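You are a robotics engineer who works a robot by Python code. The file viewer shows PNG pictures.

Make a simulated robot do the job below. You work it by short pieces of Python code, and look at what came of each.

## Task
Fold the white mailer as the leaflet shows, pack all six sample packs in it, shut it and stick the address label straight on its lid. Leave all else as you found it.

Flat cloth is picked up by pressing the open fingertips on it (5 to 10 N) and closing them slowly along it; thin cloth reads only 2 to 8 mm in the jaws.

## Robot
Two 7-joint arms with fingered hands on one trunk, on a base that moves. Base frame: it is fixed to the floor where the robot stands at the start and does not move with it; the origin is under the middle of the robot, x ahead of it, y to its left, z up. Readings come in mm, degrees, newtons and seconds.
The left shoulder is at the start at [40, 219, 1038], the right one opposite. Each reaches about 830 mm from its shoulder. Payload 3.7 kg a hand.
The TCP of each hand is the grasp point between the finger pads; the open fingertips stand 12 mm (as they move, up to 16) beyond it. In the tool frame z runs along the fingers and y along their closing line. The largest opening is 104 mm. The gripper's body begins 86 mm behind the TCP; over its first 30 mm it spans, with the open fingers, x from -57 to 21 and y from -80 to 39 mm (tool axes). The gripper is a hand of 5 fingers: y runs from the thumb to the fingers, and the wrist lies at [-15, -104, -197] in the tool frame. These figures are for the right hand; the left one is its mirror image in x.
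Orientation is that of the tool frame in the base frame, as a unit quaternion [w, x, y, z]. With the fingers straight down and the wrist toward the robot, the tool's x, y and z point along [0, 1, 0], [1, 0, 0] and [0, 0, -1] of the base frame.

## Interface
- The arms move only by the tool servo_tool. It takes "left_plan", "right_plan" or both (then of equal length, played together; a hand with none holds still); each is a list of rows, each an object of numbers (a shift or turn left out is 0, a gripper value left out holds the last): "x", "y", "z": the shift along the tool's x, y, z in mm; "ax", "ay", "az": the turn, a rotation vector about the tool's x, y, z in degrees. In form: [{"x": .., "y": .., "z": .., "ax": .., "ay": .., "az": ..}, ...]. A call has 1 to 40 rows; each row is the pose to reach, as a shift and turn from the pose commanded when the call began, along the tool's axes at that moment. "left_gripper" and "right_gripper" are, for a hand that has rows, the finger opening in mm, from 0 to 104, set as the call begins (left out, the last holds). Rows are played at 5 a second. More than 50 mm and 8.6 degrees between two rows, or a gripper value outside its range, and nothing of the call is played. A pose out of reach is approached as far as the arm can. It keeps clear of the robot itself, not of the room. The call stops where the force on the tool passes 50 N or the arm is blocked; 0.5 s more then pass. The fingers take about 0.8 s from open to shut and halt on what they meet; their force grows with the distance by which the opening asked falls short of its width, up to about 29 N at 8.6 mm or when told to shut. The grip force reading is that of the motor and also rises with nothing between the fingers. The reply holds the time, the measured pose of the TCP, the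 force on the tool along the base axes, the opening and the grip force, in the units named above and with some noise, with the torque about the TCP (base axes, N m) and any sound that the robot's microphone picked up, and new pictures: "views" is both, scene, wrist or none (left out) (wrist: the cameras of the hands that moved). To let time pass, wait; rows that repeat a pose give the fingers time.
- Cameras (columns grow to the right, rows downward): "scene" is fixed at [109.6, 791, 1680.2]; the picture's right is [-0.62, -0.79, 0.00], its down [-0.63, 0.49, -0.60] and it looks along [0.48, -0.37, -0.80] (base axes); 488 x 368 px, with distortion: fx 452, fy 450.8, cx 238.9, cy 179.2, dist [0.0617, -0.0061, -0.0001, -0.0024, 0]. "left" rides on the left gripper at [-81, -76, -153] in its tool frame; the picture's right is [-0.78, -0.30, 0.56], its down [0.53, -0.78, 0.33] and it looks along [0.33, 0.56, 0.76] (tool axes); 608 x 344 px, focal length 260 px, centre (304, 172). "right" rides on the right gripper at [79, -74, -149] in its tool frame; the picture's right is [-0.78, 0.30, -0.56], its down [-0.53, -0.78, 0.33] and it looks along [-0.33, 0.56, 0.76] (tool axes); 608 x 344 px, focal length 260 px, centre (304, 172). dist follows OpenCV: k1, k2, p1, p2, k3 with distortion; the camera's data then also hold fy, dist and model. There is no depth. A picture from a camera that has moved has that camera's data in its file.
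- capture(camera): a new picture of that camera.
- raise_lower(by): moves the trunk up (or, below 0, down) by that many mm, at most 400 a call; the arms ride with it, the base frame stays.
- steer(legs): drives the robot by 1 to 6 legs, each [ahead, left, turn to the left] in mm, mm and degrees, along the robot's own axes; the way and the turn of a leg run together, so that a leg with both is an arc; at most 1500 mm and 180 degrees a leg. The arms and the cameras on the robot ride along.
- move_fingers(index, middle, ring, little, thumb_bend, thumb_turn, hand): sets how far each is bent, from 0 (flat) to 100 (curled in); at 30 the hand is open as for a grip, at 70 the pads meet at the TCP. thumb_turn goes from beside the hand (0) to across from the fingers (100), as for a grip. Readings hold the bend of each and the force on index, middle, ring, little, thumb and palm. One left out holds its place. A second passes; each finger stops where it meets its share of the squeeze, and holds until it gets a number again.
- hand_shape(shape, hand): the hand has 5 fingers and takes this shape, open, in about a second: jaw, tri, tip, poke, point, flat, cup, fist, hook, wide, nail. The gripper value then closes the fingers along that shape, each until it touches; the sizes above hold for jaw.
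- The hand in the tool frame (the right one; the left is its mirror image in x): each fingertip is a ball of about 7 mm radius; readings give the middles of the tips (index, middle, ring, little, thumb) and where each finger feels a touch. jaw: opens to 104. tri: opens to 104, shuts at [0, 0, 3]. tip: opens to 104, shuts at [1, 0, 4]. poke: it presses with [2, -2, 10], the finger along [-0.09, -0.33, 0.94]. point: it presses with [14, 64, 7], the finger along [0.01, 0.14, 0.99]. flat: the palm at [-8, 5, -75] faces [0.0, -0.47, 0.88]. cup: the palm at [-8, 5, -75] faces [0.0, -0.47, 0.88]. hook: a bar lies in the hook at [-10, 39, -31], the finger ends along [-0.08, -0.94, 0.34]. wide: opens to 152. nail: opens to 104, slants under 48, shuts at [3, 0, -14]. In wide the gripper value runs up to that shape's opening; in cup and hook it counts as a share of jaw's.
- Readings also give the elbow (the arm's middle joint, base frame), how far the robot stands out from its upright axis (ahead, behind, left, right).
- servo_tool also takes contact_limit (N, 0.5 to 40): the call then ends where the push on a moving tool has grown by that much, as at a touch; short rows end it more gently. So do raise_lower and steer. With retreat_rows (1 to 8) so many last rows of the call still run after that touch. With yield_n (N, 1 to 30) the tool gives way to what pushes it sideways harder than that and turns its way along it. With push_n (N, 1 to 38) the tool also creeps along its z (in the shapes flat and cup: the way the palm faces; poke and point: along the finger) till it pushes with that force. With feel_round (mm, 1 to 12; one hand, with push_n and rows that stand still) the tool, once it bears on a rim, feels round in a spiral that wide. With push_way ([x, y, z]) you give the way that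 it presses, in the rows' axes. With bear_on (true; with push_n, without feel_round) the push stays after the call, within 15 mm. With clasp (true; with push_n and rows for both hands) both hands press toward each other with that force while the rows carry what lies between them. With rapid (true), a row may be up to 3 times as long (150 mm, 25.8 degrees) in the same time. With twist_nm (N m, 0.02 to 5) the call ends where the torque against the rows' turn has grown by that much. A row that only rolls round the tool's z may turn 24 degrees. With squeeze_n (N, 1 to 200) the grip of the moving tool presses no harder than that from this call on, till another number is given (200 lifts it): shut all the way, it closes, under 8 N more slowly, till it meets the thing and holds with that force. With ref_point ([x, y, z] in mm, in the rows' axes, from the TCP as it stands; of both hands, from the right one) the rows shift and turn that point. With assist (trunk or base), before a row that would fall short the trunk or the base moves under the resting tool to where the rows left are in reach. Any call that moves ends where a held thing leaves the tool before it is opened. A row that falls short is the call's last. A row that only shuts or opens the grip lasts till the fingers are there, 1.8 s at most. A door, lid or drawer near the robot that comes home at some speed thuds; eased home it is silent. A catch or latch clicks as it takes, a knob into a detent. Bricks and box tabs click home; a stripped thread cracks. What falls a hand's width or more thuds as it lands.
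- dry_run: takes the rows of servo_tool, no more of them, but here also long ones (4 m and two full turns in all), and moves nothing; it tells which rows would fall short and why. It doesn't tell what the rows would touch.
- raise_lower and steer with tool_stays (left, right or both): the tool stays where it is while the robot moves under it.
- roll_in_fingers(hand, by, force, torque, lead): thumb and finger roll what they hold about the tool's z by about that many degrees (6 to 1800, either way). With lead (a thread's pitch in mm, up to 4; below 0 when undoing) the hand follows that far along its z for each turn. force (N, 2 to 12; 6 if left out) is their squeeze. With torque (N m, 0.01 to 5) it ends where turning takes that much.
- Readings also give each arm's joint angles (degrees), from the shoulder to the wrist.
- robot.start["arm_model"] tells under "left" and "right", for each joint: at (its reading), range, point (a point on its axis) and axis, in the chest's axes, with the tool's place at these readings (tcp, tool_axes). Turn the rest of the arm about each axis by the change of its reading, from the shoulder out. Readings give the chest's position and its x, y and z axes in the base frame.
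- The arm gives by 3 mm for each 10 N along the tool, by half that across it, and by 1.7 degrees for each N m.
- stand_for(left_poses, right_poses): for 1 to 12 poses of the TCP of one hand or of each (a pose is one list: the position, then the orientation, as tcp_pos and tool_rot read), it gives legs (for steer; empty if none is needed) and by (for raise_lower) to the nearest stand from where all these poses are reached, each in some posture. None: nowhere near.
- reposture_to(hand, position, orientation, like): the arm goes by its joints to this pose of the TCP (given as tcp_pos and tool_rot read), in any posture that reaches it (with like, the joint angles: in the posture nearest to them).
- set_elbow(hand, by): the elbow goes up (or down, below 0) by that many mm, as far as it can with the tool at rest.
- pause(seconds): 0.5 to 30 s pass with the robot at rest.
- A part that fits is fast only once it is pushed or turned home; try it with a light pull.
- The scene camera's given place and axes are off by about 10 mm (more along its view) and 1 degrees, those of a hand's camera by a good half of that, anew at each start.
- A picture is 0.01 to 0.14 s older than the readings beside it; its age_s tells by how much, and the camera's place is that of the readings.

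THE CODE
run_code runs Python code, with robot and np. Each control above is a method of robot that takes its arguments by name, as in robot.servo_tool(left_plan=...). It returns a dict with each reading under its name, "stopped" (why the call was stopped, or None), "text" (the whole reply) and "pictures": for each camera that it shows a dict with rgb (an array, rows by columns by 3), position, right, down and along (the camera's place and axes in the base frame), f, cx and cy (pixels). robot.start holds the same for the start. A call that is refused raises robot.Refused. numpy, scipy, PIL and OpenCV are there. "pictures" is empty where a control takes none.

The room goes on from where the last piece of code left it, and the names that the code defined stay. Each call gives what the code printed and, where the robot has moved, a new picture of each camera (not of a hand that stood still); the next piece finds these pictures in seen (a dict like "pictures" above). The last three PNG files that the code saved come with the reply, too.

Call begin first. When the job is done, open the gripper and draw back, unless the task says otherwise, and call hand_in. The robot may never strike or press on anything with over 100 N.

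Request:
begin()

```text
The code runs in /workdir/runs/start0.
time_s: 0.0
left_tcp_pos: [318.0, 361.4, 1063.1]
left_tool_rot: [0.001, 0.707, 0.707, -0.001]
left_ft_force: [0.9, -0.4, 0.6]
left_wrist_torque: [0.01, 0.0, 0.01]
left_width: 103.4
left_finger_force: 0.1
left_shape: jaw
left_bend: [30.0, 30.0, 30.0, 30.0, 30.0, 97.0]
left_finger forces: [0.1, 0.0, 0.1, 0.0, 0.1, 0.0]
left_fingertips: [[-6.0, 57.9, 2.2], [10.8, 60.1, 4.1], [27.1, 59.7, -0.2], [43.3, 56.6, -19.0], [0.1, -59.1, 1.5]]
left_joint angles: [37.3, 109.7, 3.5, 124.0, 108.5, -82.2, 33.2]
left_elbow: [-8.8, 518.3, 1136.4]
right_tcp_pos: [423.0, 40.0, 1036.9]
right_tool_rot: [0.0, 0.707, 0.707, 0.0]
right_ft_force: [-0.5, -0.2, 0.4]
right_wrist_torque: [-0.03, 0.0, 0.03]
right_width: 103.9
right_finger_force: 0.0
right_shape: jaw
right_bend: [30.0, 30.0, 30.0, 30.0, 30.0, 97.0]
right_finger forces: [0.0, 0.0, 0.1, 0.0, 0.0, 0.1]
right_fingertips: [[5.9, 58.2, 3.1], [-11.4, 59.3, 3.7], [-27.8, 59.1, -0.2], [-43.2, 57.1, -19.3], [-0.7, -58.6, 2.7]]
right_joint angles: [116.0, 11.8, -79.7, 101.0, -99.2, 99.7, -92.5]
right_elbow: [319.8, -264.9, 1178.8]
trunk travel left (down, up): [-275.0, 196.0]
robot x, y, heading: [-1.4, -0.7, -0.1]
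stands out: [500.0, 410.0, 596.0, 318.0]
chest position: [-0.3, 1.3, 1036.8]
chest axes: [[1.0, 0.0, -0.0004], [0.0, 1.0, -0.0019], [0.0004, 0.0019, 1.0]]
at 0 s; pictures: scene, right, left
```

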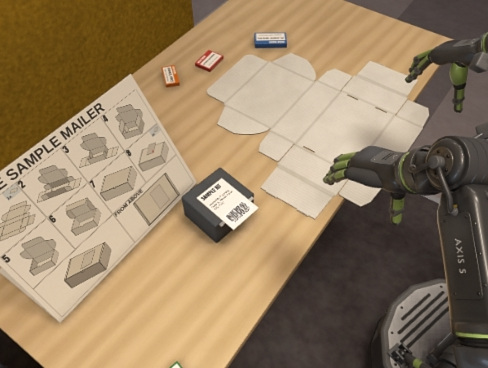

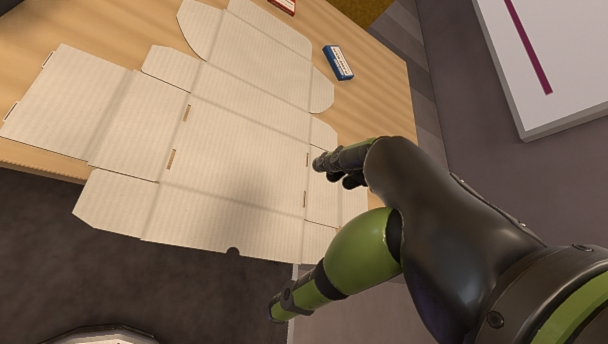

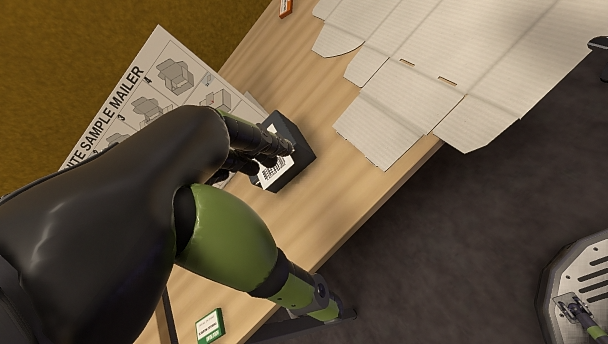

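```python
import numpy as np, cv2, json
from PIL import Image
s=robot.start
for k,v in s.items():
    if k not in('pictures',): print(k, str(v)[:1800])
for k,p in s['pictures'].items():
    print(k,{a:(b if a!='rgb' else b.shape) for a,b in p.items()})
    im=Image.fromarray(p['rgb']); im.resize((im.width*3,im.height*3),Image.LANCZOS).save(f'{k}0.png')
```

```text
stopped None
text time_s: 0.0
left_tcp_pos: [318.0, 361.4, 1063.1]
left_tool_rot: [0.001, 0.707, 0.707, -0.001]
left_ft_force: [0.9, -0.4, 0.6]
left_wrist_torque: [0.01, 0.0, 0.01]
left_width: 103.4
left_finger_force: 0.1
left_shape: jaw
left_bend: [30.0, 30.0, 30.0, 30.0, 30.0, 97.0]
left_finger forces: [0.1, 0.0, 0.1, 0.0, 0.1, 0.0]
left_fingertips: [[-6.0, 57.9, 2.2], [10.8, 60.1, 4.1], [27.1, 59.7, -0.2], [43.3, 56.6, -19.0], [0.1, -59.1, 1.5]]
left_joint angles: [37.3, 109.7, 3.5, 124.0, 108.5, -82.2, 33.2]
left_elbow: [-8.8, 518.3, 1136.4]
right_tcp_pos: [423.0, 40.0, 1036.9]
right_tool_rot: [0.0, 0.707, 0.707, 0.0]
right_ft_force: [-0.5, -0.2, 0.4]
right_wrist_torque: [-0.03, 0.0, 0.03]
right_width: 103.9
right_finger_force: 0.0
right_shape: jaw
right_bend: [30.0, 30.0, 30.0, 30.0, 30.0, 97.0]
right_finger forces: [0.0, 0.0, 0.1, 0.0, 0.0, 0.1]
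right_fingertips: [[5.9, 58.2, 3.1], [-11.4, 59.3, 3.7], [-27.8, 59.1, -0.2], [-43.2, 57.1, -19.3], [-0.7, -58.6, 2.7]]
right_joint angles: [116.0, 11.8, -79.7, 101.0, -99.2, 99.7, -92.5]
right_elbow: [319.8, -264.9, 1178.8]
trunk travel left (down, up): [-275.0, 196.0]
robot x, y, heading: [-1.4, -0.7, -0.1]
stands out: [500.0, 410.0, 596.0, 318.0]
chest position: [-0.3, 1.3, 1036.8]
chest axes: [[1.0, 0.0, -0.0004], [0.0, 1.0, -0.0019], [0.0004, 0.0019, 1.0]]
time_s 0.0
left_tcp_pos [318.0, 361.4, 1063.1]
left_tool_rot [0.001, 0.707, 0.707, -0.001]
left_ft_force [0.9, -0.4, 0.6]
left_wrist_torque [0.01, 0.0, 0.01]
left_width 103.4
left_finger_force 0.1
left_shape jaw
left_bend [30.0, 30.0, 30.0, 30.0, 30.0, 97.0]
left_finger forces [0.1, 0.0, 0.1, 0.0, 0.1, 0.0]
left_fingertips [[-6.0, 57.9, 2.2], [10.8, 60.1, 4.1], [27.1, 59.7, -0.2], [43.3, 56.6, -19.0], [0.1, -59.1, 1.5]]
left_joint angles [37.3, 109.7, 3.5, 124.0, 108.5, -82.2, 33.2]
left_elbow [-8.8, 518.3, 1136.4]
right_tcp_pos [423.0, 40.0, 1036.9]
right_tool_rot [0.0, 0.707, 0.707, 0.0]
right_ft_force [-0.5, -0.2, 0.4]
right_wrist_torque [-0.03, 0.0, 0.03]
right_width 103.9
right_finger_force 0.0
right_shape jaw
right_bend [30.0, 30.0, 30.0, 30.0, 30.0, 97.0]
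right_finger forces [0.0, 0.0, 0.1, 0.0, 0.0, 0.1]
right_fingertips [[5.9, 58.2, 3.1], [-11.4, 59.3, 3.7], [-27.8, 59.1, -0.2], [-43.2, 57.1, -19.3], [-0.7, -58.6, 2.7]]
right_joint angles [116.0, 11.8, -79.7, 101.0, -99.2, 99.7, -92.5]
right_elbow [319.8, -264.9, 1178.8]
trunk travel left (down, up) [-275.0, 196.0]
robot x, y, heading [-1.4, -0.7, -0.1]
stands out [500.0, 410.0, 596.0, 318.0]
chest position [-0.3, 1.3, 1036.8]
chest axes [[1.0, 0.0, -0.0004], [0.0, 1.0, -0.0019], [0.0004, 0.0019, 1.0]]
arm_model {'left': {'at': [37.34, 109.72, 3.49, 123.99, 108.5, -82.19, 33.24], 'range': [[-66.0, 170.0], [-23.0, 147.0], [-147.0, 147.0], [2.0, 144.0], [-164.0, 164.0], [-115.0, 115.0], [-172.0, 172.0]], 'point': [[39.6, 148.6, 0.9], [39.6, 217.2, 1.0], [20.1, 306.7, 26.7], [-10.1, 515.2, 99.7], [64.6, 479.6, 147.9], [212.6, 371.3, 225.4], [245.7, 371.4, 181.5]], 'axis': [[0.0, -1.0, -0.0019], [0.7948, -0.0012, 0.6069], [0.2048, -0.9409, -0.2699], [0.6187, 0.3381, -0.7092], [-0.7434, 0.544, -0.3891], [-0.4374, -0.8356, -0.3325], [-0.6023, -0.0024, 0.7982]], 'slides': [False, False, False, False, False, False, False], 'tcp': [317.2, 356.8, 28.2], 'tool_axes': [[-0.0003, 1.0, 0.0028], [1.0, 0.0003, 0.0007], [0.0007, 0.0028, -1.0]]}, 'right': {'at': [115.97, 11.77, -79.74, 101.02, -99.21, 99.73, -92.48], 'range': [[-66.0, 170.0], [-23.0, 147.0], [-147.0, 147.0], [2.0, 144.0], [-164.0, 164.0], [-115.0, 115.0], [-172.0, 172.0]], 'point': [[39.6, -152.6, 0.3], [39.6, -221.1, 0.2], [123.4, -240.6, 41.0], [320.8, -266.8, 141.1], [332.1, -175.0, 165.8], [318.6, 21.0, 198.3], [351.8, 21.1, 154.4]], 'axis': [[0.0, -1.0, -0.0019], [0.4382, 0.0017, -0.8989], [0.8799, -0.2049, 0.4286], [-0.4639, -0.176, 0.8682], [-0.0677, 0.9842, 0.1633], [-0.7977, 0.045, -0.6014], [0.6021, 0.0022, -0.7984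]], 'slides': [False, False, False, False, False, False, False], 'tcp': [423.2, 36.6, 1.2], 'tool_axes': [[0.0, 1.0, 0.0027], [1.0, 0.0, 0.0004], [0.0004, 0.0027, -1.0]]}}
scene {'position': array([ 109.6,  791. , 1680.2]), 'right': array([-0.6182, -0.786 ,  0.    ]), 'down': array([-0.6261,  0.4925, -0.6045]), 'along': array([ 0.4751, -0.3737, -0.7966]), 'f': 452.0, 'cx': 238.9, 'cy': 179.2, 'fy': 450.8, 'dist': array([ 0.0617, -0.0061, -0.0001, -0.0024,  0.    ]), 'model': 'radial', 'age_s': 0.119, 'rgb': (368, 488, 3)}
right {'position': array([ 351.7,  120.6, 1187.2]), 'right': array([ 0.2969, -0.776 ,  0.5565]), 'down': array([-0.7765, -0.5353, -0.3323]), 'along': array([ 0.5557, -0.3335, -0.7616]), 'f': 260.5, 'cx': 304.0, 'cy': 172.0, 'age_s': 0.104, 'rgb': (344, 608, 3)}
left {'position': array([ 240.9,  278.9, 1214.7]), 'right': array([-0.2961, -0.7763, -0.5567]), 'down': array([-0.7766,  0.5349, -0.3329]), 'along': array([ 0.5562,  0.3338, -0.7611]), 'f': 260.5, 'cx': 304.0, 'cy': 172.0, 'age_s': 0.108, 'rgb': (344, 608, 3)}
at 0 s; pictures: scene0.png, right0.png, left0.png
```

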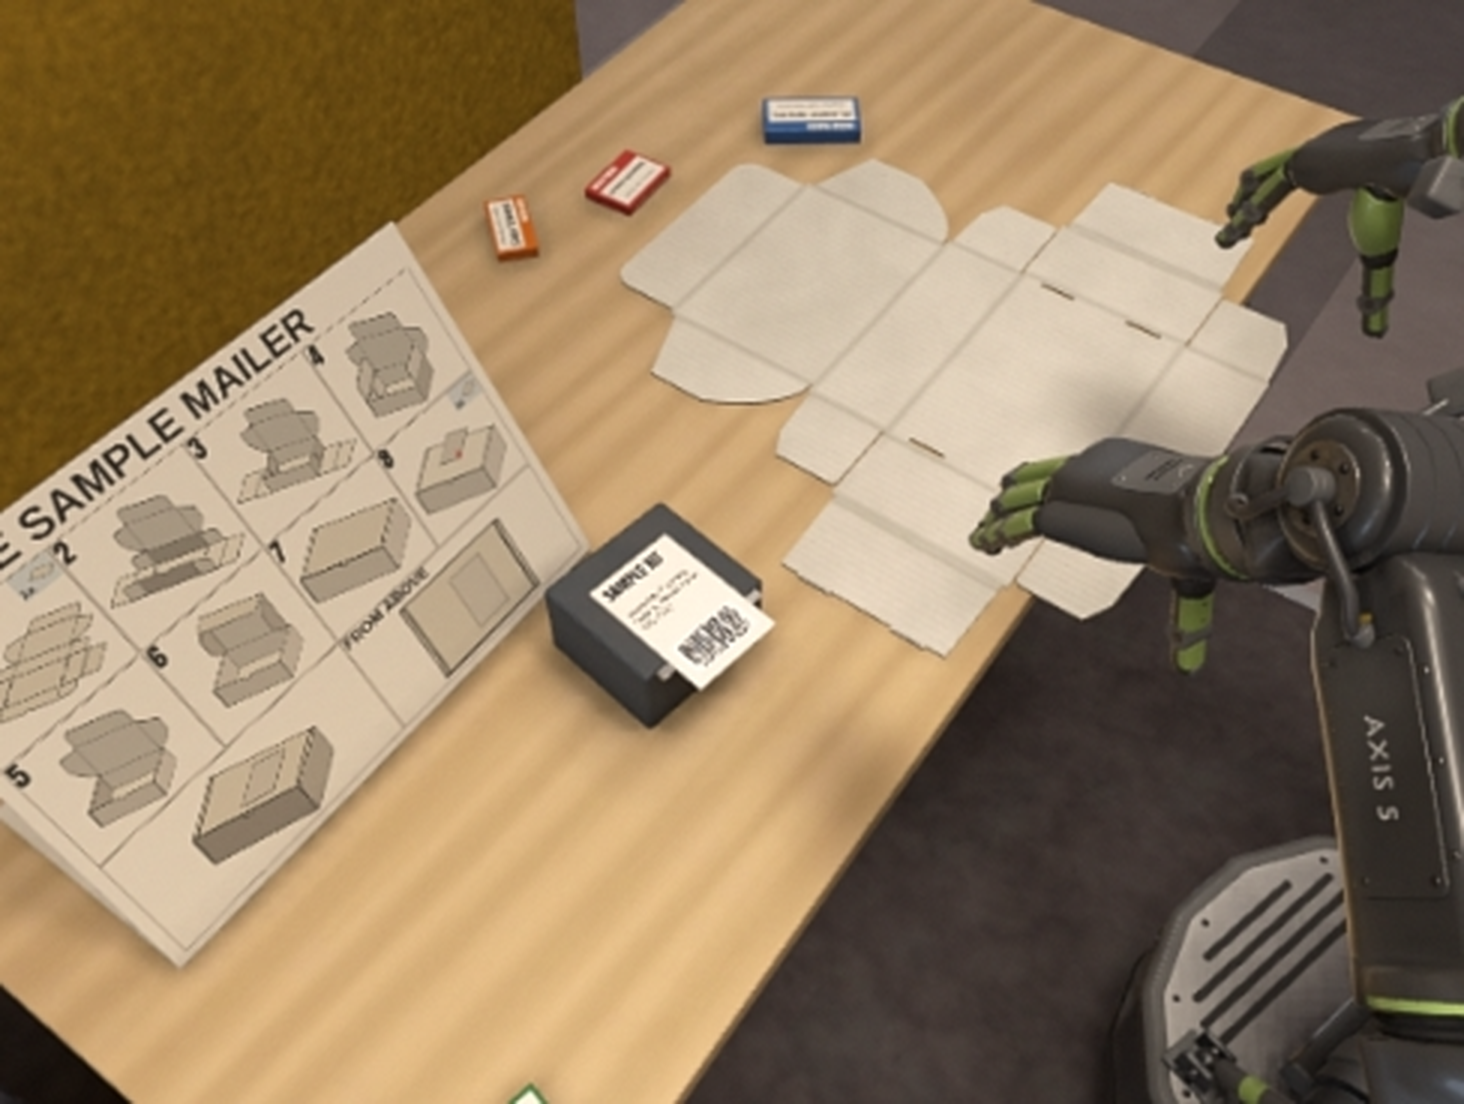

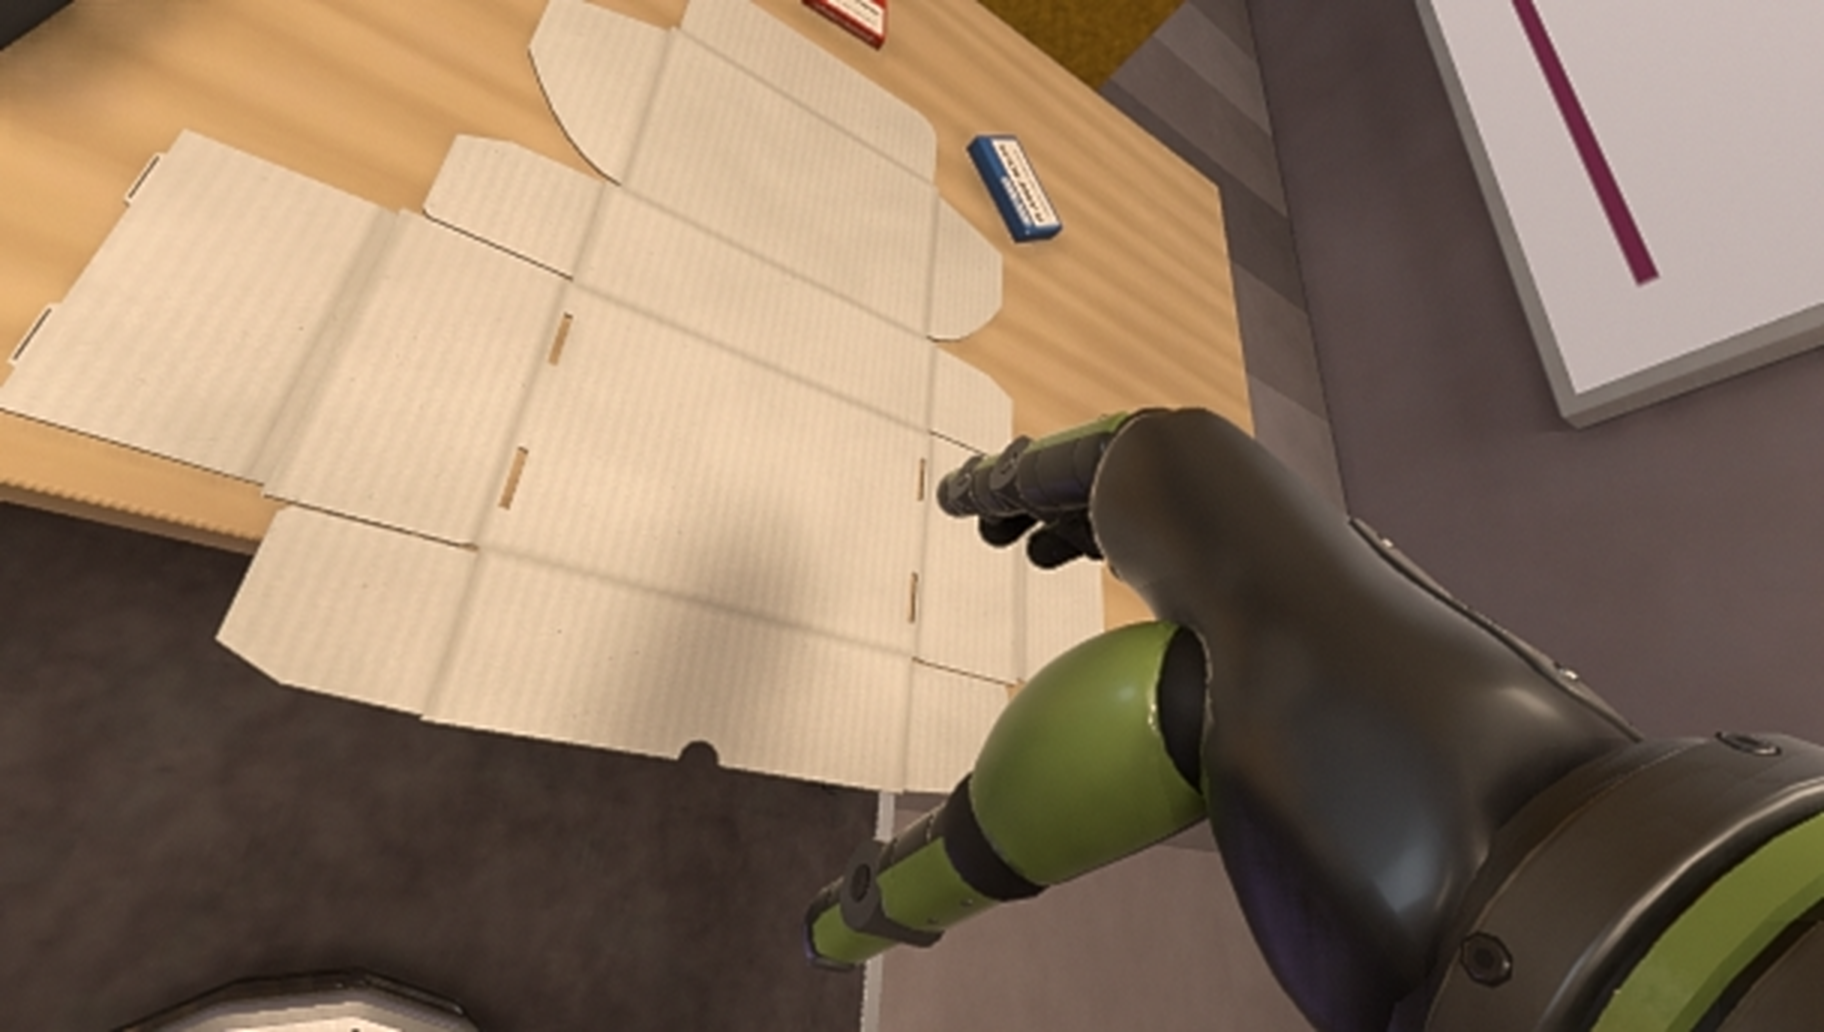

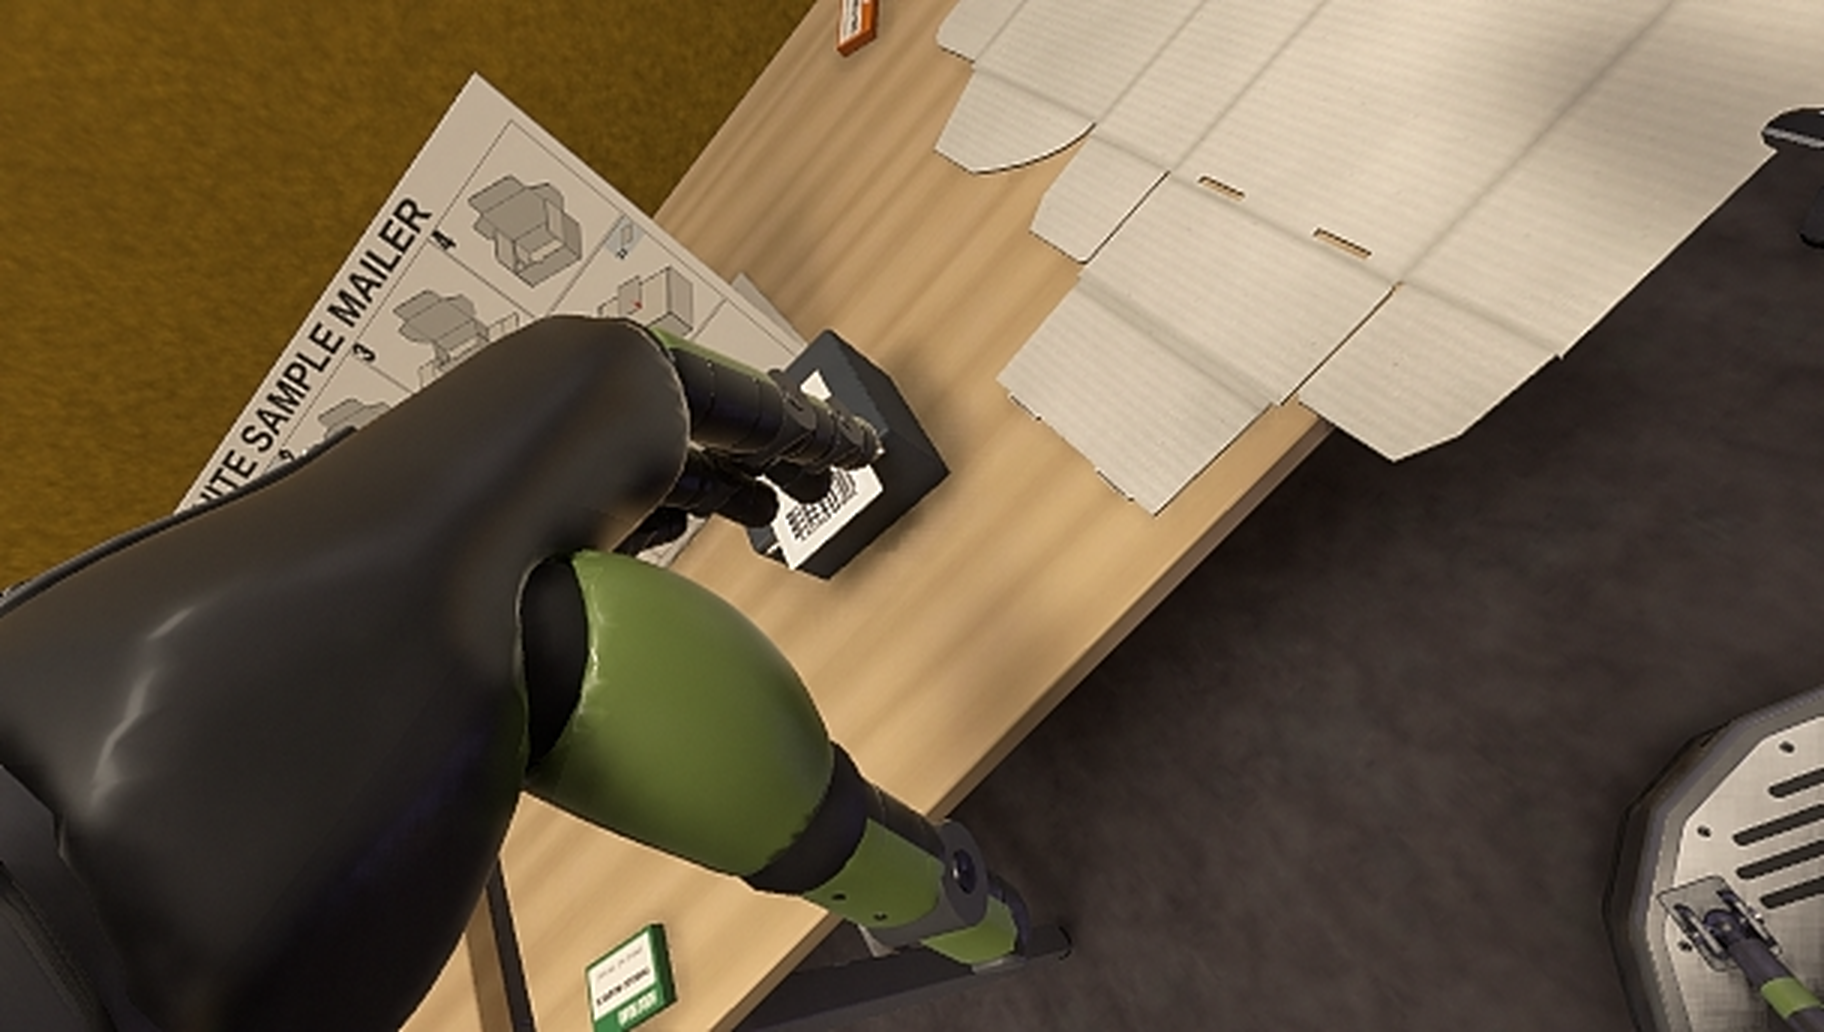

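```python
from scipy.spatial.transform import Rotation as Rot
import time
def q2R(q): return Rot.from_quat([q[1],q[2],q[3],q[0]]).as_matrix()
def R2q(R):
    q=Rot.from_matrix(R).as_quat(); return [float(q[3]),float(q[0]),float(q[1]),float(q[2])]
def ray(p,u,v):
    fx=p['f']; fy=p.get('fy',fx)
    if 'dist' in p and p['dist'] is not None:
        K=np.array([[fx,0,p['cx']],[0,fy,p['cy']],[0,0,1.]])
        xy=cv2.undistortPoints(np.array([[[u,v]]],float),K,np.array(p['dist'],float))[0,0]
    else: xy=[(u-p['cx'])/fx,(v-p['cy'])/fy]
    d=xy[0]*np.array(p['right'])+xy[1]*np.array(p['down'])+np.array(p['along'])
    return np.array(p['position'],float),d/np.linalg.norm(d)
def onz(p,u,v,z):
    o,d=ray(p,u,v); return o+d*(z-o[2])/d[2]
def proj(p,X):
    X=np.atleast_2d(np.array(X,float))-np.array(p['position'])
    c=np.stack([X@np.array(p['right']),X@np.array(p['down']),X@np.array(p['along'])],1)
    x=c[:,0]/c[:,2]; y=c[:,1]/c[:,2]
    if 'dist' in p and p['dist'] is not None:
        k1,k2,p1,p2,k3=p['dist']; r2=x*x+y*y; f=1+k1*r2+k2*r2*r2+k3*r2**3
        x,y=x*f+2*p1*x*y+p2*(r2+2*x*x),y*f+p1*(r2+2*y*y)+2*p2*x*y
    return np.stack([x*p['f']+p['cx'],y*p.get('fy',p['f'])+p['cy']],1)
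def tri(obs):
    A=np.zeros((3,3));b=np.zeros(3);rs=[]
    for p,u,v in obs:
        o,d=ray(p,u,v);M=np.eye(3)-np.outer(d,d);A+=M;b+=M@o;rs.append((o,M))
    X=np.linalg.solve(A,b)
    return X,[round(float(np.linalg.norm(M@(X-o))),1) for o,M in rs]
np.set_printoptions(precision=1,suppress=True,linewidth=160)
P0=s['pictures']
S,Rr,L=P0['scene'],P0['right'],P0['left']
def t3(*a): return [(p,(u+.5)/3-.5,(v+.5)/3-.5) for p,u,v in a]
print(tri(t3((S,782,566),(Rr,184,130),(L,997,380))))
print(tri(t3((S,880,434),(Rr,573,278),(L,1168,173))))
print(tri(t3((S,810,386),(Rr,620,184),(L,1094,125))))
print(tri(t3((S,1018,581),(Rr,285,507),(L,1300,401))))
print(tri(t3((S,1085,619),(Rr,216,638),(L,1394,461))))
print(tri(t3((Rr,476,547),(L,1397,286))))
print(tri(t3((Rr,423,719),(L,1563,357))))
print(tri(t3((S,1190,343),(Rr,914,659))))
print(tri(t3((S,1024,271),(Rr,931,432))))
```

```text
(array([585.1, 355.4, 802.8]), [5.0, 8.1, 11.7])
(array([639.7, 197.1, 804.7]), [4.8, 7.0, 10.3])
(array([715.1, 211.8, 809.8]), [3.3, 9.3, 11.6])
(array([456.5, 219.4, 801.7]), [3.8, 3.7, 6.3])
(array([401. , 204.7, 801.3]), [5.5, 2.9, 6.2])
(array([483.6, 151.6, 801.4]), [4.6, 4.6])
(array([408. , 126.4, 799. ]), [1.8, 1.8])
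(array([530.2, -66. , 831.8]), [1.0, 1.0])
(array([693.7, -34.3, 814.3]), [2.6, 2.6])
at 0 s; pictures: none, as the robot has not moved
```

```python
print('leaf top right',tri(t3((S,392,222),(L,475,73))))
for n,(u,v) in dict(leaf_br=(592,553),leaf_bl=(180,966),pr_bot=(650,727),orange=(510,228),red=(628,182),blue=(811,115),green=(528,1095),tab_edge1=(668,1100),tab_corner=(1355,118),tab_far=(583,80),tab_left=(0,990),tab_left2=(135,1100)).items():
    print(n,onz(S,u/3,v/3,800))
print('printer',tri(t3((S,660,503),(L,828,330))))
print('green',onz(L,630/3,980/3,810))
ST={}
CMD={}
def upd(r):
    for k,v in r.items():
        if k not in('pictures','text'): ST[k]=v
    return r
upd(s)
def meas(h): return np.array(ST[h+'_tcp_pos'],float),q2R(ST[h+'_tool_rot'])
for h in('left','right'): CMD[h]=meas(h)
def brief(r,hs=('left','right')):
    o=[]
    if r.get('stopped'): o.append('STOPPED: '+str(r['stopped']))
    for h in hs:
        if h+'_tcp_pos' in r:
            o.append(f"{h}: p={r[h+'_tcp_pos']} F={r.get(h+'_ft_force')} w={r.get(h+'_width')} ff={r.get(h+'_finger forces')}")
    for l in r['text'].split('\n'):
        key=l.split(':')[0]
        if not any(key.startswith(x) for x in('left_','right_','time_s','trunk travel','robot x','stands out','chest ')): o.append('  >'+l)
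    print('\n'.join(o))
def rowsfor(p0,R0,poses):
    out=[]
    for p,R in poses:
        d=R0.T@(np.array(p,float)-p0); a=np.degrees(Rot.from_matrix(R0.T@R).as_rotvec())
        out.append(dict(x=float(d[0]),y=float(d[1]),z=float(d[2]),ax=float(a[0]),ay=float(a[1]),az=float(a[2])))
    return out
def interp(p0,R0,p1,R1,n):
    rv=Rot.from_matrix(R0.T@R1).as_rotvec()
    return [(p0+(np.array(p1,float)-p0)*t,R0@Rot.from_rotvec(rv*t).as_matrix()) for t in np.arange(1,n+1)/n]
def nsteps(p0,R0,p1,R1,step,astep):
    return max(1,int(np.ceil(np.linalg.norm(np.array(p1)-p0)/step)),int(np.ceil(np.degrees(Rot.from_matrix(R0.T@R1).magnitude())/astep)))
CAM={'left':dict(pos=np.array([-81,-76,-153.]),right=np.array([-.78,-.30,.56]),down=np.array([.53,-.78,.33]),along=np.array([.33,.56,.76])),
     'right':dict(pos=np.array([79,-74,-149.]),right=np.array([-.78,.30,-.56]),down=np.array([-.53,-.78,.33]),along=np.array([-.33,.56,.76]))}
for h in CAM:
    p,R=meas(h);c=P0[h]
    CAM[h]=dict(pos=R.T@(c['position']-p),right=R.T@c['right'],down=R.T@c['down'],along=R.T@c['along'])
    print(h,{k:np.round(v,3).tolist() for k,v in CAM[h].items()})
def lookpose(h,campos,target,up=(0,0,1)):
    a=np.array(target,float)-np.array(campos,float);a/=np.linalg.norm(a)
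    d=-np.array(up,float);d-=a*(a@d);d/=np.linalg.norm(d);r=np.cross(d,a)
    c=CAM[h];M=np.stack([c['right'],c['down'],c['along']],1)
    U,_,Vt=np.linalg.svd(M);M=U@Vt
    R=np.stack([r,d,a],1)@M.T
    return np.array(campos,float)-R@c['pos'],R
def dry(h,p,R):
    p0,R0=CMD[h]
    r=robot.dry_run(**{h+'_plan':rowsfor(p0,R0,[(p,R)])})
    print(r['text'][:700])
print([m for m in dir(robot) if not m.startswith('_')])
```

```text
leaf top right (array([ 815.3,  512.2, 1082.3]), [5.1, 5.1])
leaf_br [684.5 466.8 800. ]
leaf_bl [574.6 867.2 800. ]
pr_bot [527. 525. 800.]
orange [1059.7  301.   800. ]
red [1045.8  168.5  800. ]
blue [1015.6  -49.3  800. ]
green [366.9 735.9 800. ]
tab_edge1 [310.9 670.3 800. ]
tab_corner [ 655.3 -487.   800. ]
tab_far [1215.   105.5  800. ]
tab_left [631.2 961.  800. ]
tab_left2 [514.3 922.6 800. ]
printer (array([638. , 430.8, 891. ]), [4.5, 4.5])
green [348.7 776.3 810. ]
left {'pos': [-82.929, -77.1, -151.366], 'right': [-0.775, -0.296, 0.559], 'down': [0.536, -0.777, 0.331], 'along': [0.336, 0.556, 0.76]}
right {'pos': [80.6, -71.3, -150.3], 'right': [-0.776, 0.297, -0.557], 'down': [-0.535, -0.777, 0.332], 'along': [-0.334, 0.556, 0.762]}
['Refused', 'start']
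at 0 s; pictures: none, as the robot has not moved
```

```python
def move(goals,step=30,astep=6,hold=0,quiet=False,**kw):
    """goals: dict hand -> (p,R) or list of (p,R) waypoints"""
    paths={}
    hs=list(goals)
    W={h:(goals[h] if isinstance(goals[h],list) else [goals[h]]) for h in hs}
    nw=max(len(W[h]) for h in hs)
    cur={h:CMD[h] for h in hs}
    for h in hs: paths[h]=[]
    for i in range(nw):
        g={}
        for h in hs:
            w=W[h][min(i,len(W[h])-1)]
            g[h]=(np.array(w[0],float) if w[0] is not None else cur[h][0], w[1] if w[1] is not None else cur[h][1])
        n=max(nsteps(*cur[h],*g[h],step,astep) for h in hs)
        for h in hs:
            paths[h]+=interp(*cur[h],*g[h],n);cur[h]=g[h]
    for h in hs: paths[h]+=[paths[h][-1]]*hold
    N=len(paths[hs[0]]);r=None
    for i in range(0,N,40):
        a={h+'_plan':rowsfor(*CMD[h],paths[h][i:i+40]) for h in hs}
        r=upd(robot.servo_tool(**a,**kw))
        bad=bool(r.get('stopped'))
        for h in hs:
            g=paths[h][min(i+39,N-1)];m=meas(h)
            e=np.linalg.norm(g[0]-m[0]);ea=np.degrees(Rot.from_matrix(g[1].T@m[1]).magnitude())
            F=np.linalg.norm(r[h+'_ft_force'])
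            if bad or 'push_n' in kw or 'yield_n' in kw or F<2.0 or e>15: CMD[h]=m
            else: CMD[h]=g
            if (e>4 or ea>2.5) and not bad and not quiet: print(f'  [{h} off by {e:.1f} mm {ea:.1f} deg]')
        if bad: break
    if not quiet: brief(r,hs)
    return r
def cap(c):
    r=robot.capture(camera=c); 
    return r['pictures'][c]
def save(p,name,k=2,crop=None):
    im=Image.fromarray(p['rgb'] if isinstance(p,dict) else p)
    if crop: im=im.crop(crop)
    im.resize((int(im.width*k),int(im.height*k)),Image.BICUBIC).save(name)
def rectify(p,O,U,V,w,h,res):
    """picture of plane O+U*i*res+V*j*res"""
    ii,jj=np.meshgrid(np.arange(w),np.arange(h))
    X=np.array(O)+ii.reshape(-1,1)*res*np.array(U)+jj.reshape(-1,1)*res*np.array(V)
    uv=proj(p,X).astype(np.float32)
    behind=((X-p['position'])@p['along'])<1
    uv[behind]=-100
    return cv2.remap(p['rgb'],uv[:,0].reshape(h,w),uv[:,1].reshape(h,w),cv2.INTER_CUBIC)
Rd=q2R([0,.70711,.70711,0])
pl,Rl=lookpose('left',(370,560,1130),(700,760,930),up=(0,0,1))
print(pl,np.round(Rl,2).tolist())
dry('left',pl,Rl)
pl2,Rl2=lookpose('left',(370,560,1130),(700,760,930),up=(0,-0.6,1))
print(pl2,np.round(Rl2,2).tolist())
dry('left',pl2,Rl2)
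```

```text
[ 496.1  639.3 1013.7] [[-0.36, 0.57, 0.74], [0.69, 0.69, -0.21], [-0.63, 0.43, -0.64]]
every row is in reach
left fingertips at the last pose, as now bent (base frame): [[533.0, 673.0, 1043.0], [529.0, 685.0, 1032.0], [520.0, 699.0, 1024.0], [499.0, 711.0, 1026.0], [463.0, 597.0, 989.0]]
[ 489.1  657.6 1020.4] [[-0.23, 0.84, 0.49], [0.96, 0.28, -0.02], [-0.16, 0.46, -0.87]]
every row is in reach
left fingertips at the last pose, as now bent (base frame): [[540.0, 666.0, 1048.0], [538.0, 683.0, 1045.0], [533.0, 700.0, 1046.0], [517.0, 714.0, 1059.0], [440.0, 639.0, 994.0]]
at 0 s; pictures: scene
```

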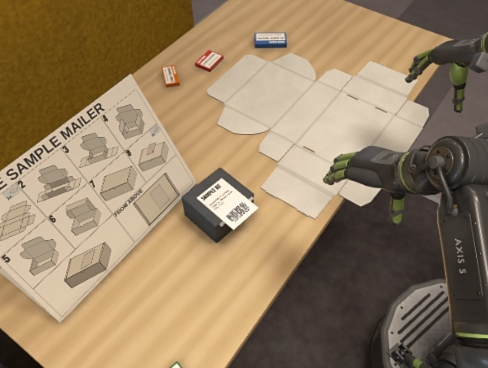

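```python
pl,Rl=lookpose('left',(360,690,1130),(700,800,930),up=(0,0,1))
r=move({'left':(pl,Rl)})
A1=cap('left'); save(A1,'a.png',3)
```

```text
left: p=[498.9, 736.7, 1012.6] F=[0.0, -0.2, -0.8] w=103.6 ff=[0.0, 0.1, 0.1, 0.0, 0.0, 0.0]
  >left joints allow a turn about the tool's z of: [0.0, -70.0]
at 4 s; pictures: scene, left, a.png
```

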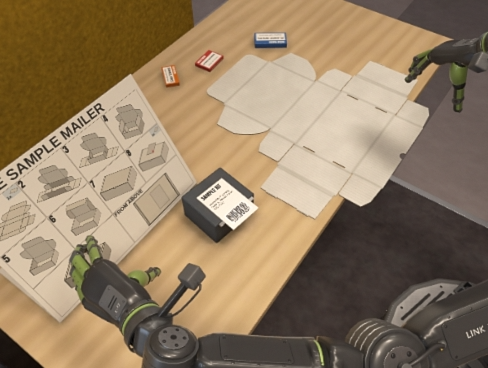

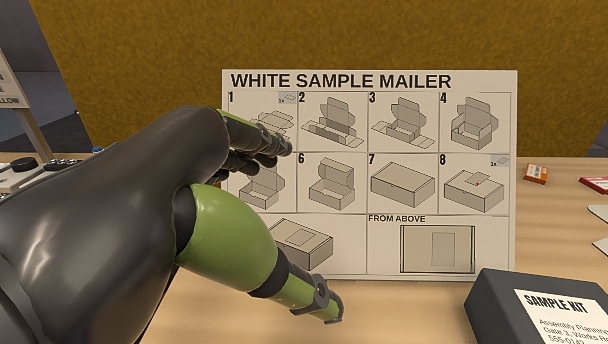

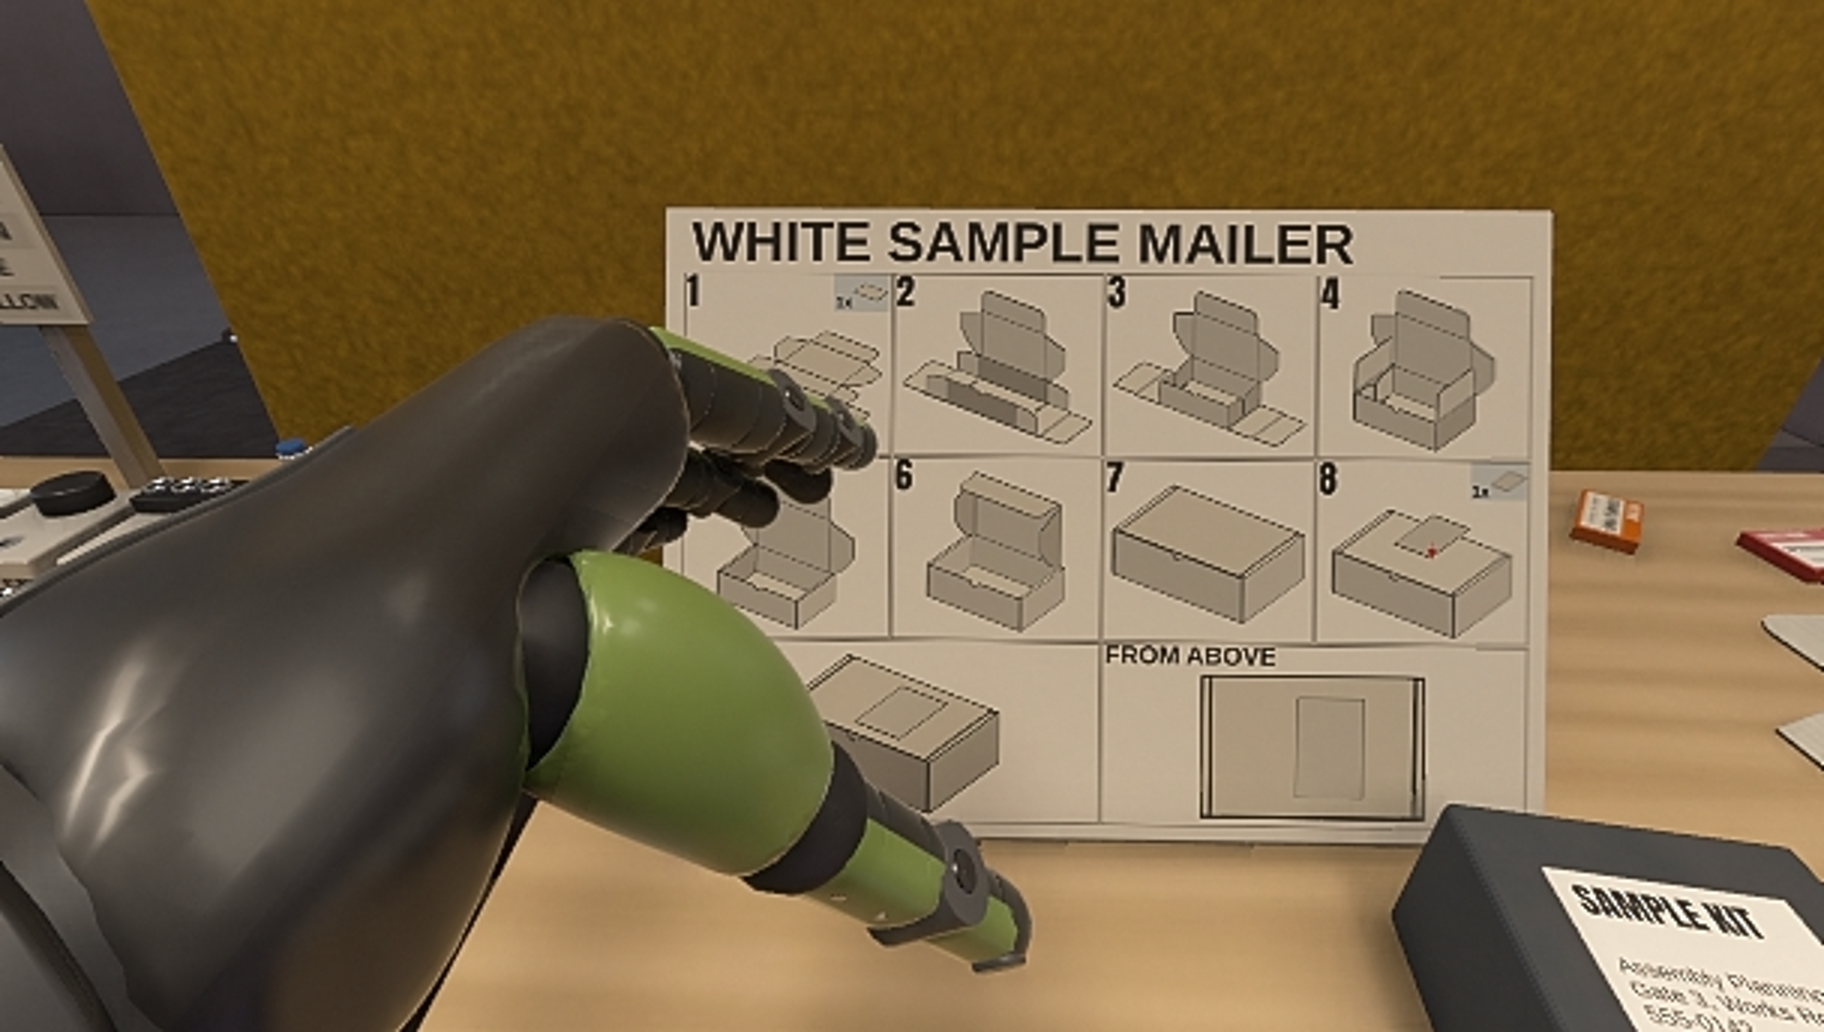

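```python
r=upd(robot.hand_shape(shape='fist',hand='left'))
pl,Rl=lookpose('left',(450,720,1080),(700,830,930),up=(0,0,1))
print(pl); dry('left',pl,Rl)
r=move({'left':(pl,Rl)})
A2=cap('left'); save(A2,'a.png',4,crop=(200,0,608,344))
```

```text
[582.8 781.1 960.1]
left hand would fall short: row 1 (row 1: the arm is stretched; short by 85.0 mm and 5.0 degrees; no clear posture reaches the last pose from here; it does with the base 71.0 mm ahead and 71.0 to the left; with assist the robot looks for a place from which the rows are in reach)
left fingertips at the last pose, as now bent (base frame): [[540.0, 790.0, 998.0], [537.0, 798.0, 985.0], [528.0, 810.0, 977.0], [522.0, 818.0, 971.0], [587.0, 785.0, 994.0]]
  [left off by 84.6 mm 4.7 deg]
left: p=[517.2, 744.8, 999.4] F=[-0.6, 0.3, -0.1] w=0.3 ff=[0.0, 0.0, 0.0, 0.0, 0.0, 0.0]
  >left hand out of reach, approached as far as the arm can: row 1 (row 1: the arm is stretched; short by 4.0 mm and 0.0 degrees)
  >left joints allow a turn about the tool's z of: [0.0, 0.0]
at 7 s; pictures: scene, left, a.png
```

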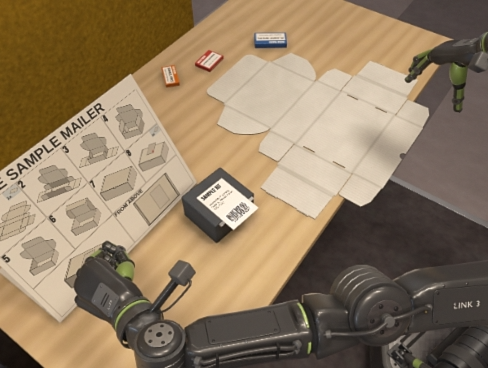

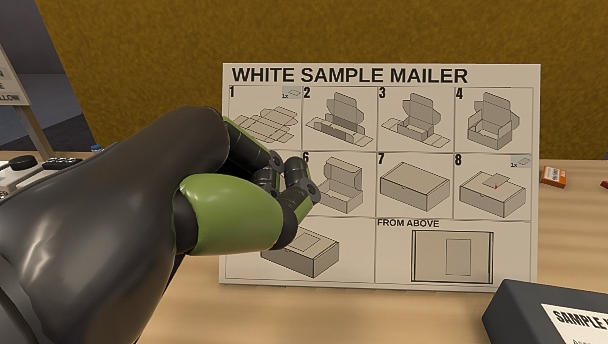

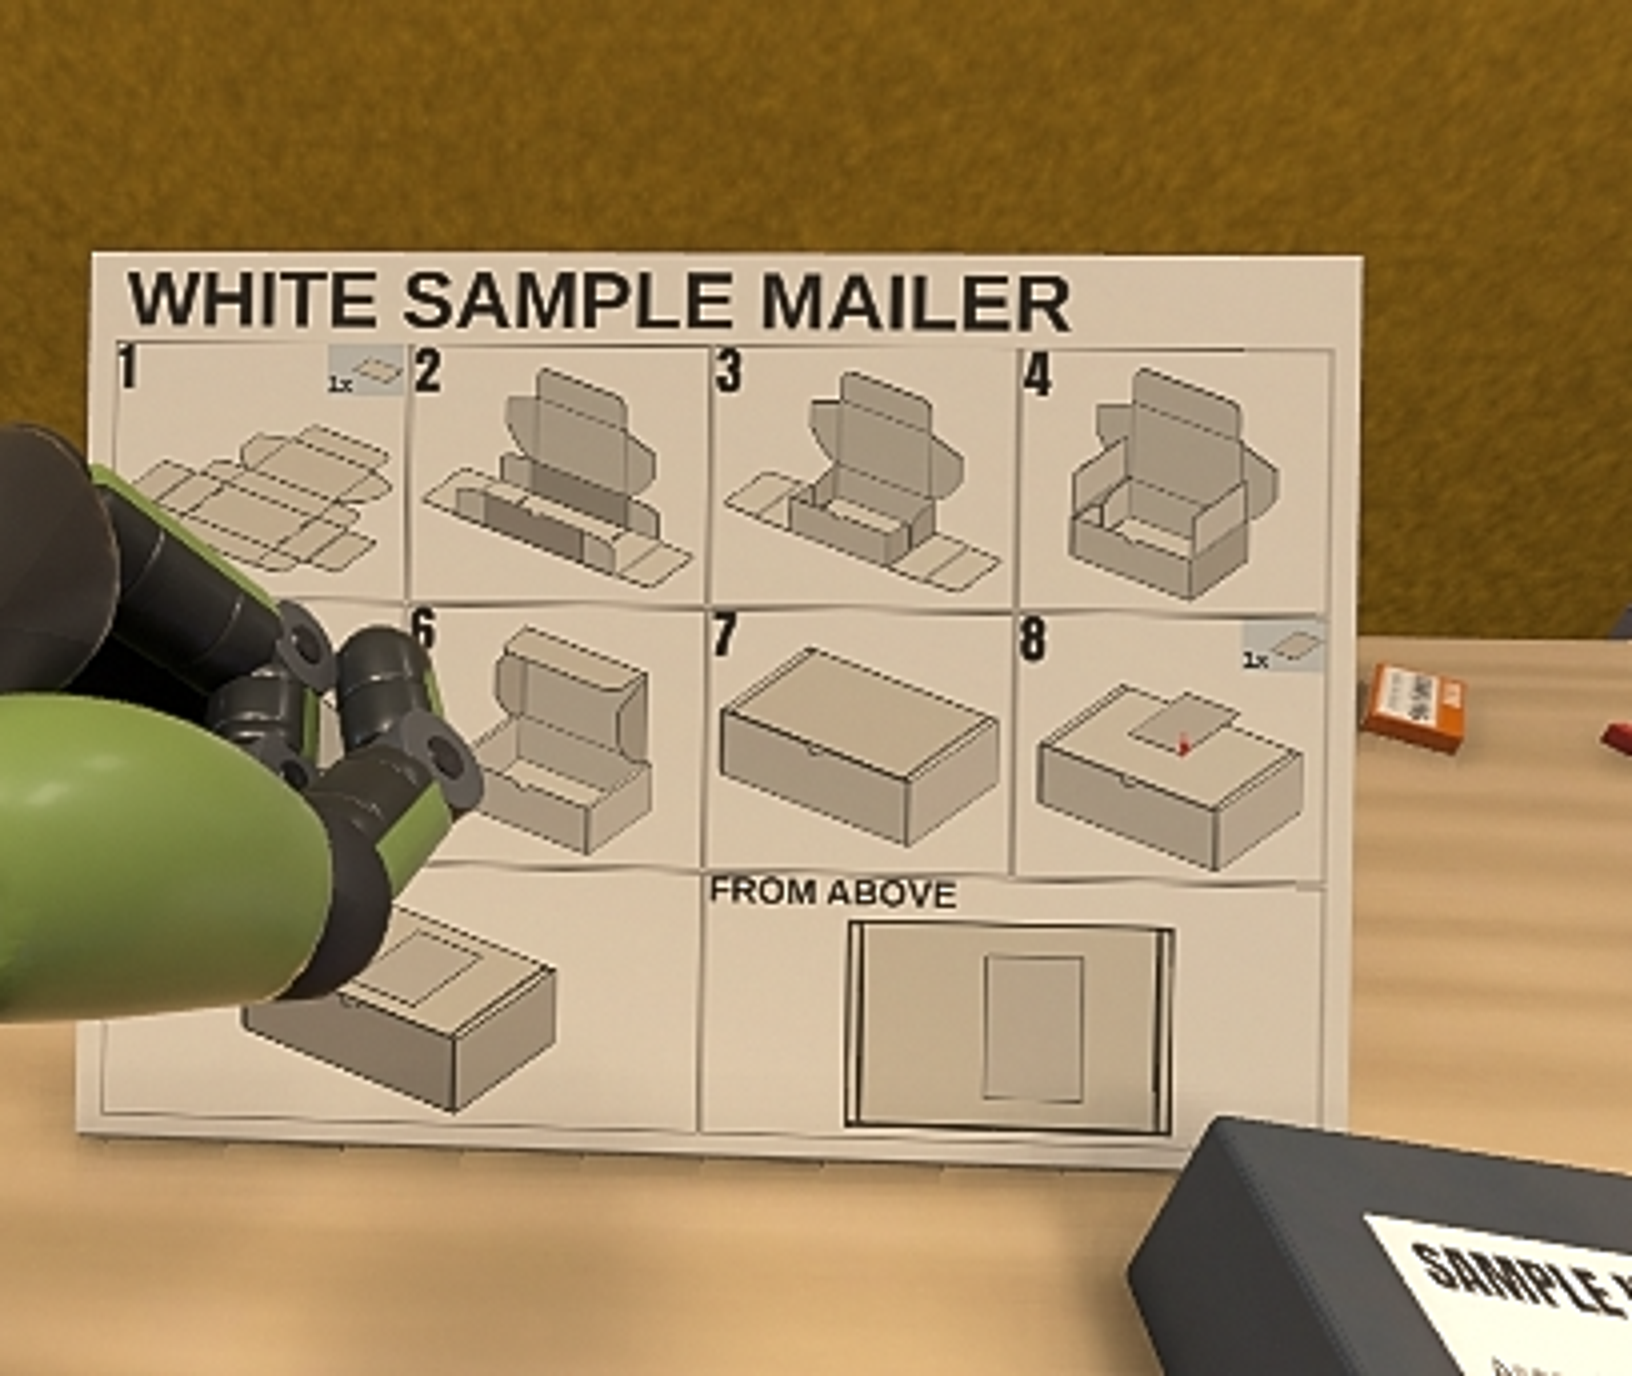

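```python
pl,Rl=lookpose('left',(230,600,1330),(420,900,800),up=(0.3,0.3,1))
print(pl); dry('left',pl,Rl)
r=move({'left':(pl,Rl)})
A3=cap('left'); save(A3,'a.png',3)
```

```text
[ 265.   666.5 1156.6]
every row is in reach
left fingertips at the last pose, as now bent (base frame): [[236.0, 670.0, 1209.0], [224.0, 673.0, 1201.0], [209.0, 675.0, 1196.0], [197.0, 679.0, 1194.0], [275.0, 681.0, 1184.0]]
left: p=[265.3, 664.7, 1158.4] F=[-0.7, 0.5, 0.0] w=0.3 ff=[0.0, 0.0, 0.0, 0.1, 0.0, 0.1]
  >left joints allow a turn about the tool's z of: [90.0, 0.0]
at 12 s; pictures: scene, left, a.png
```

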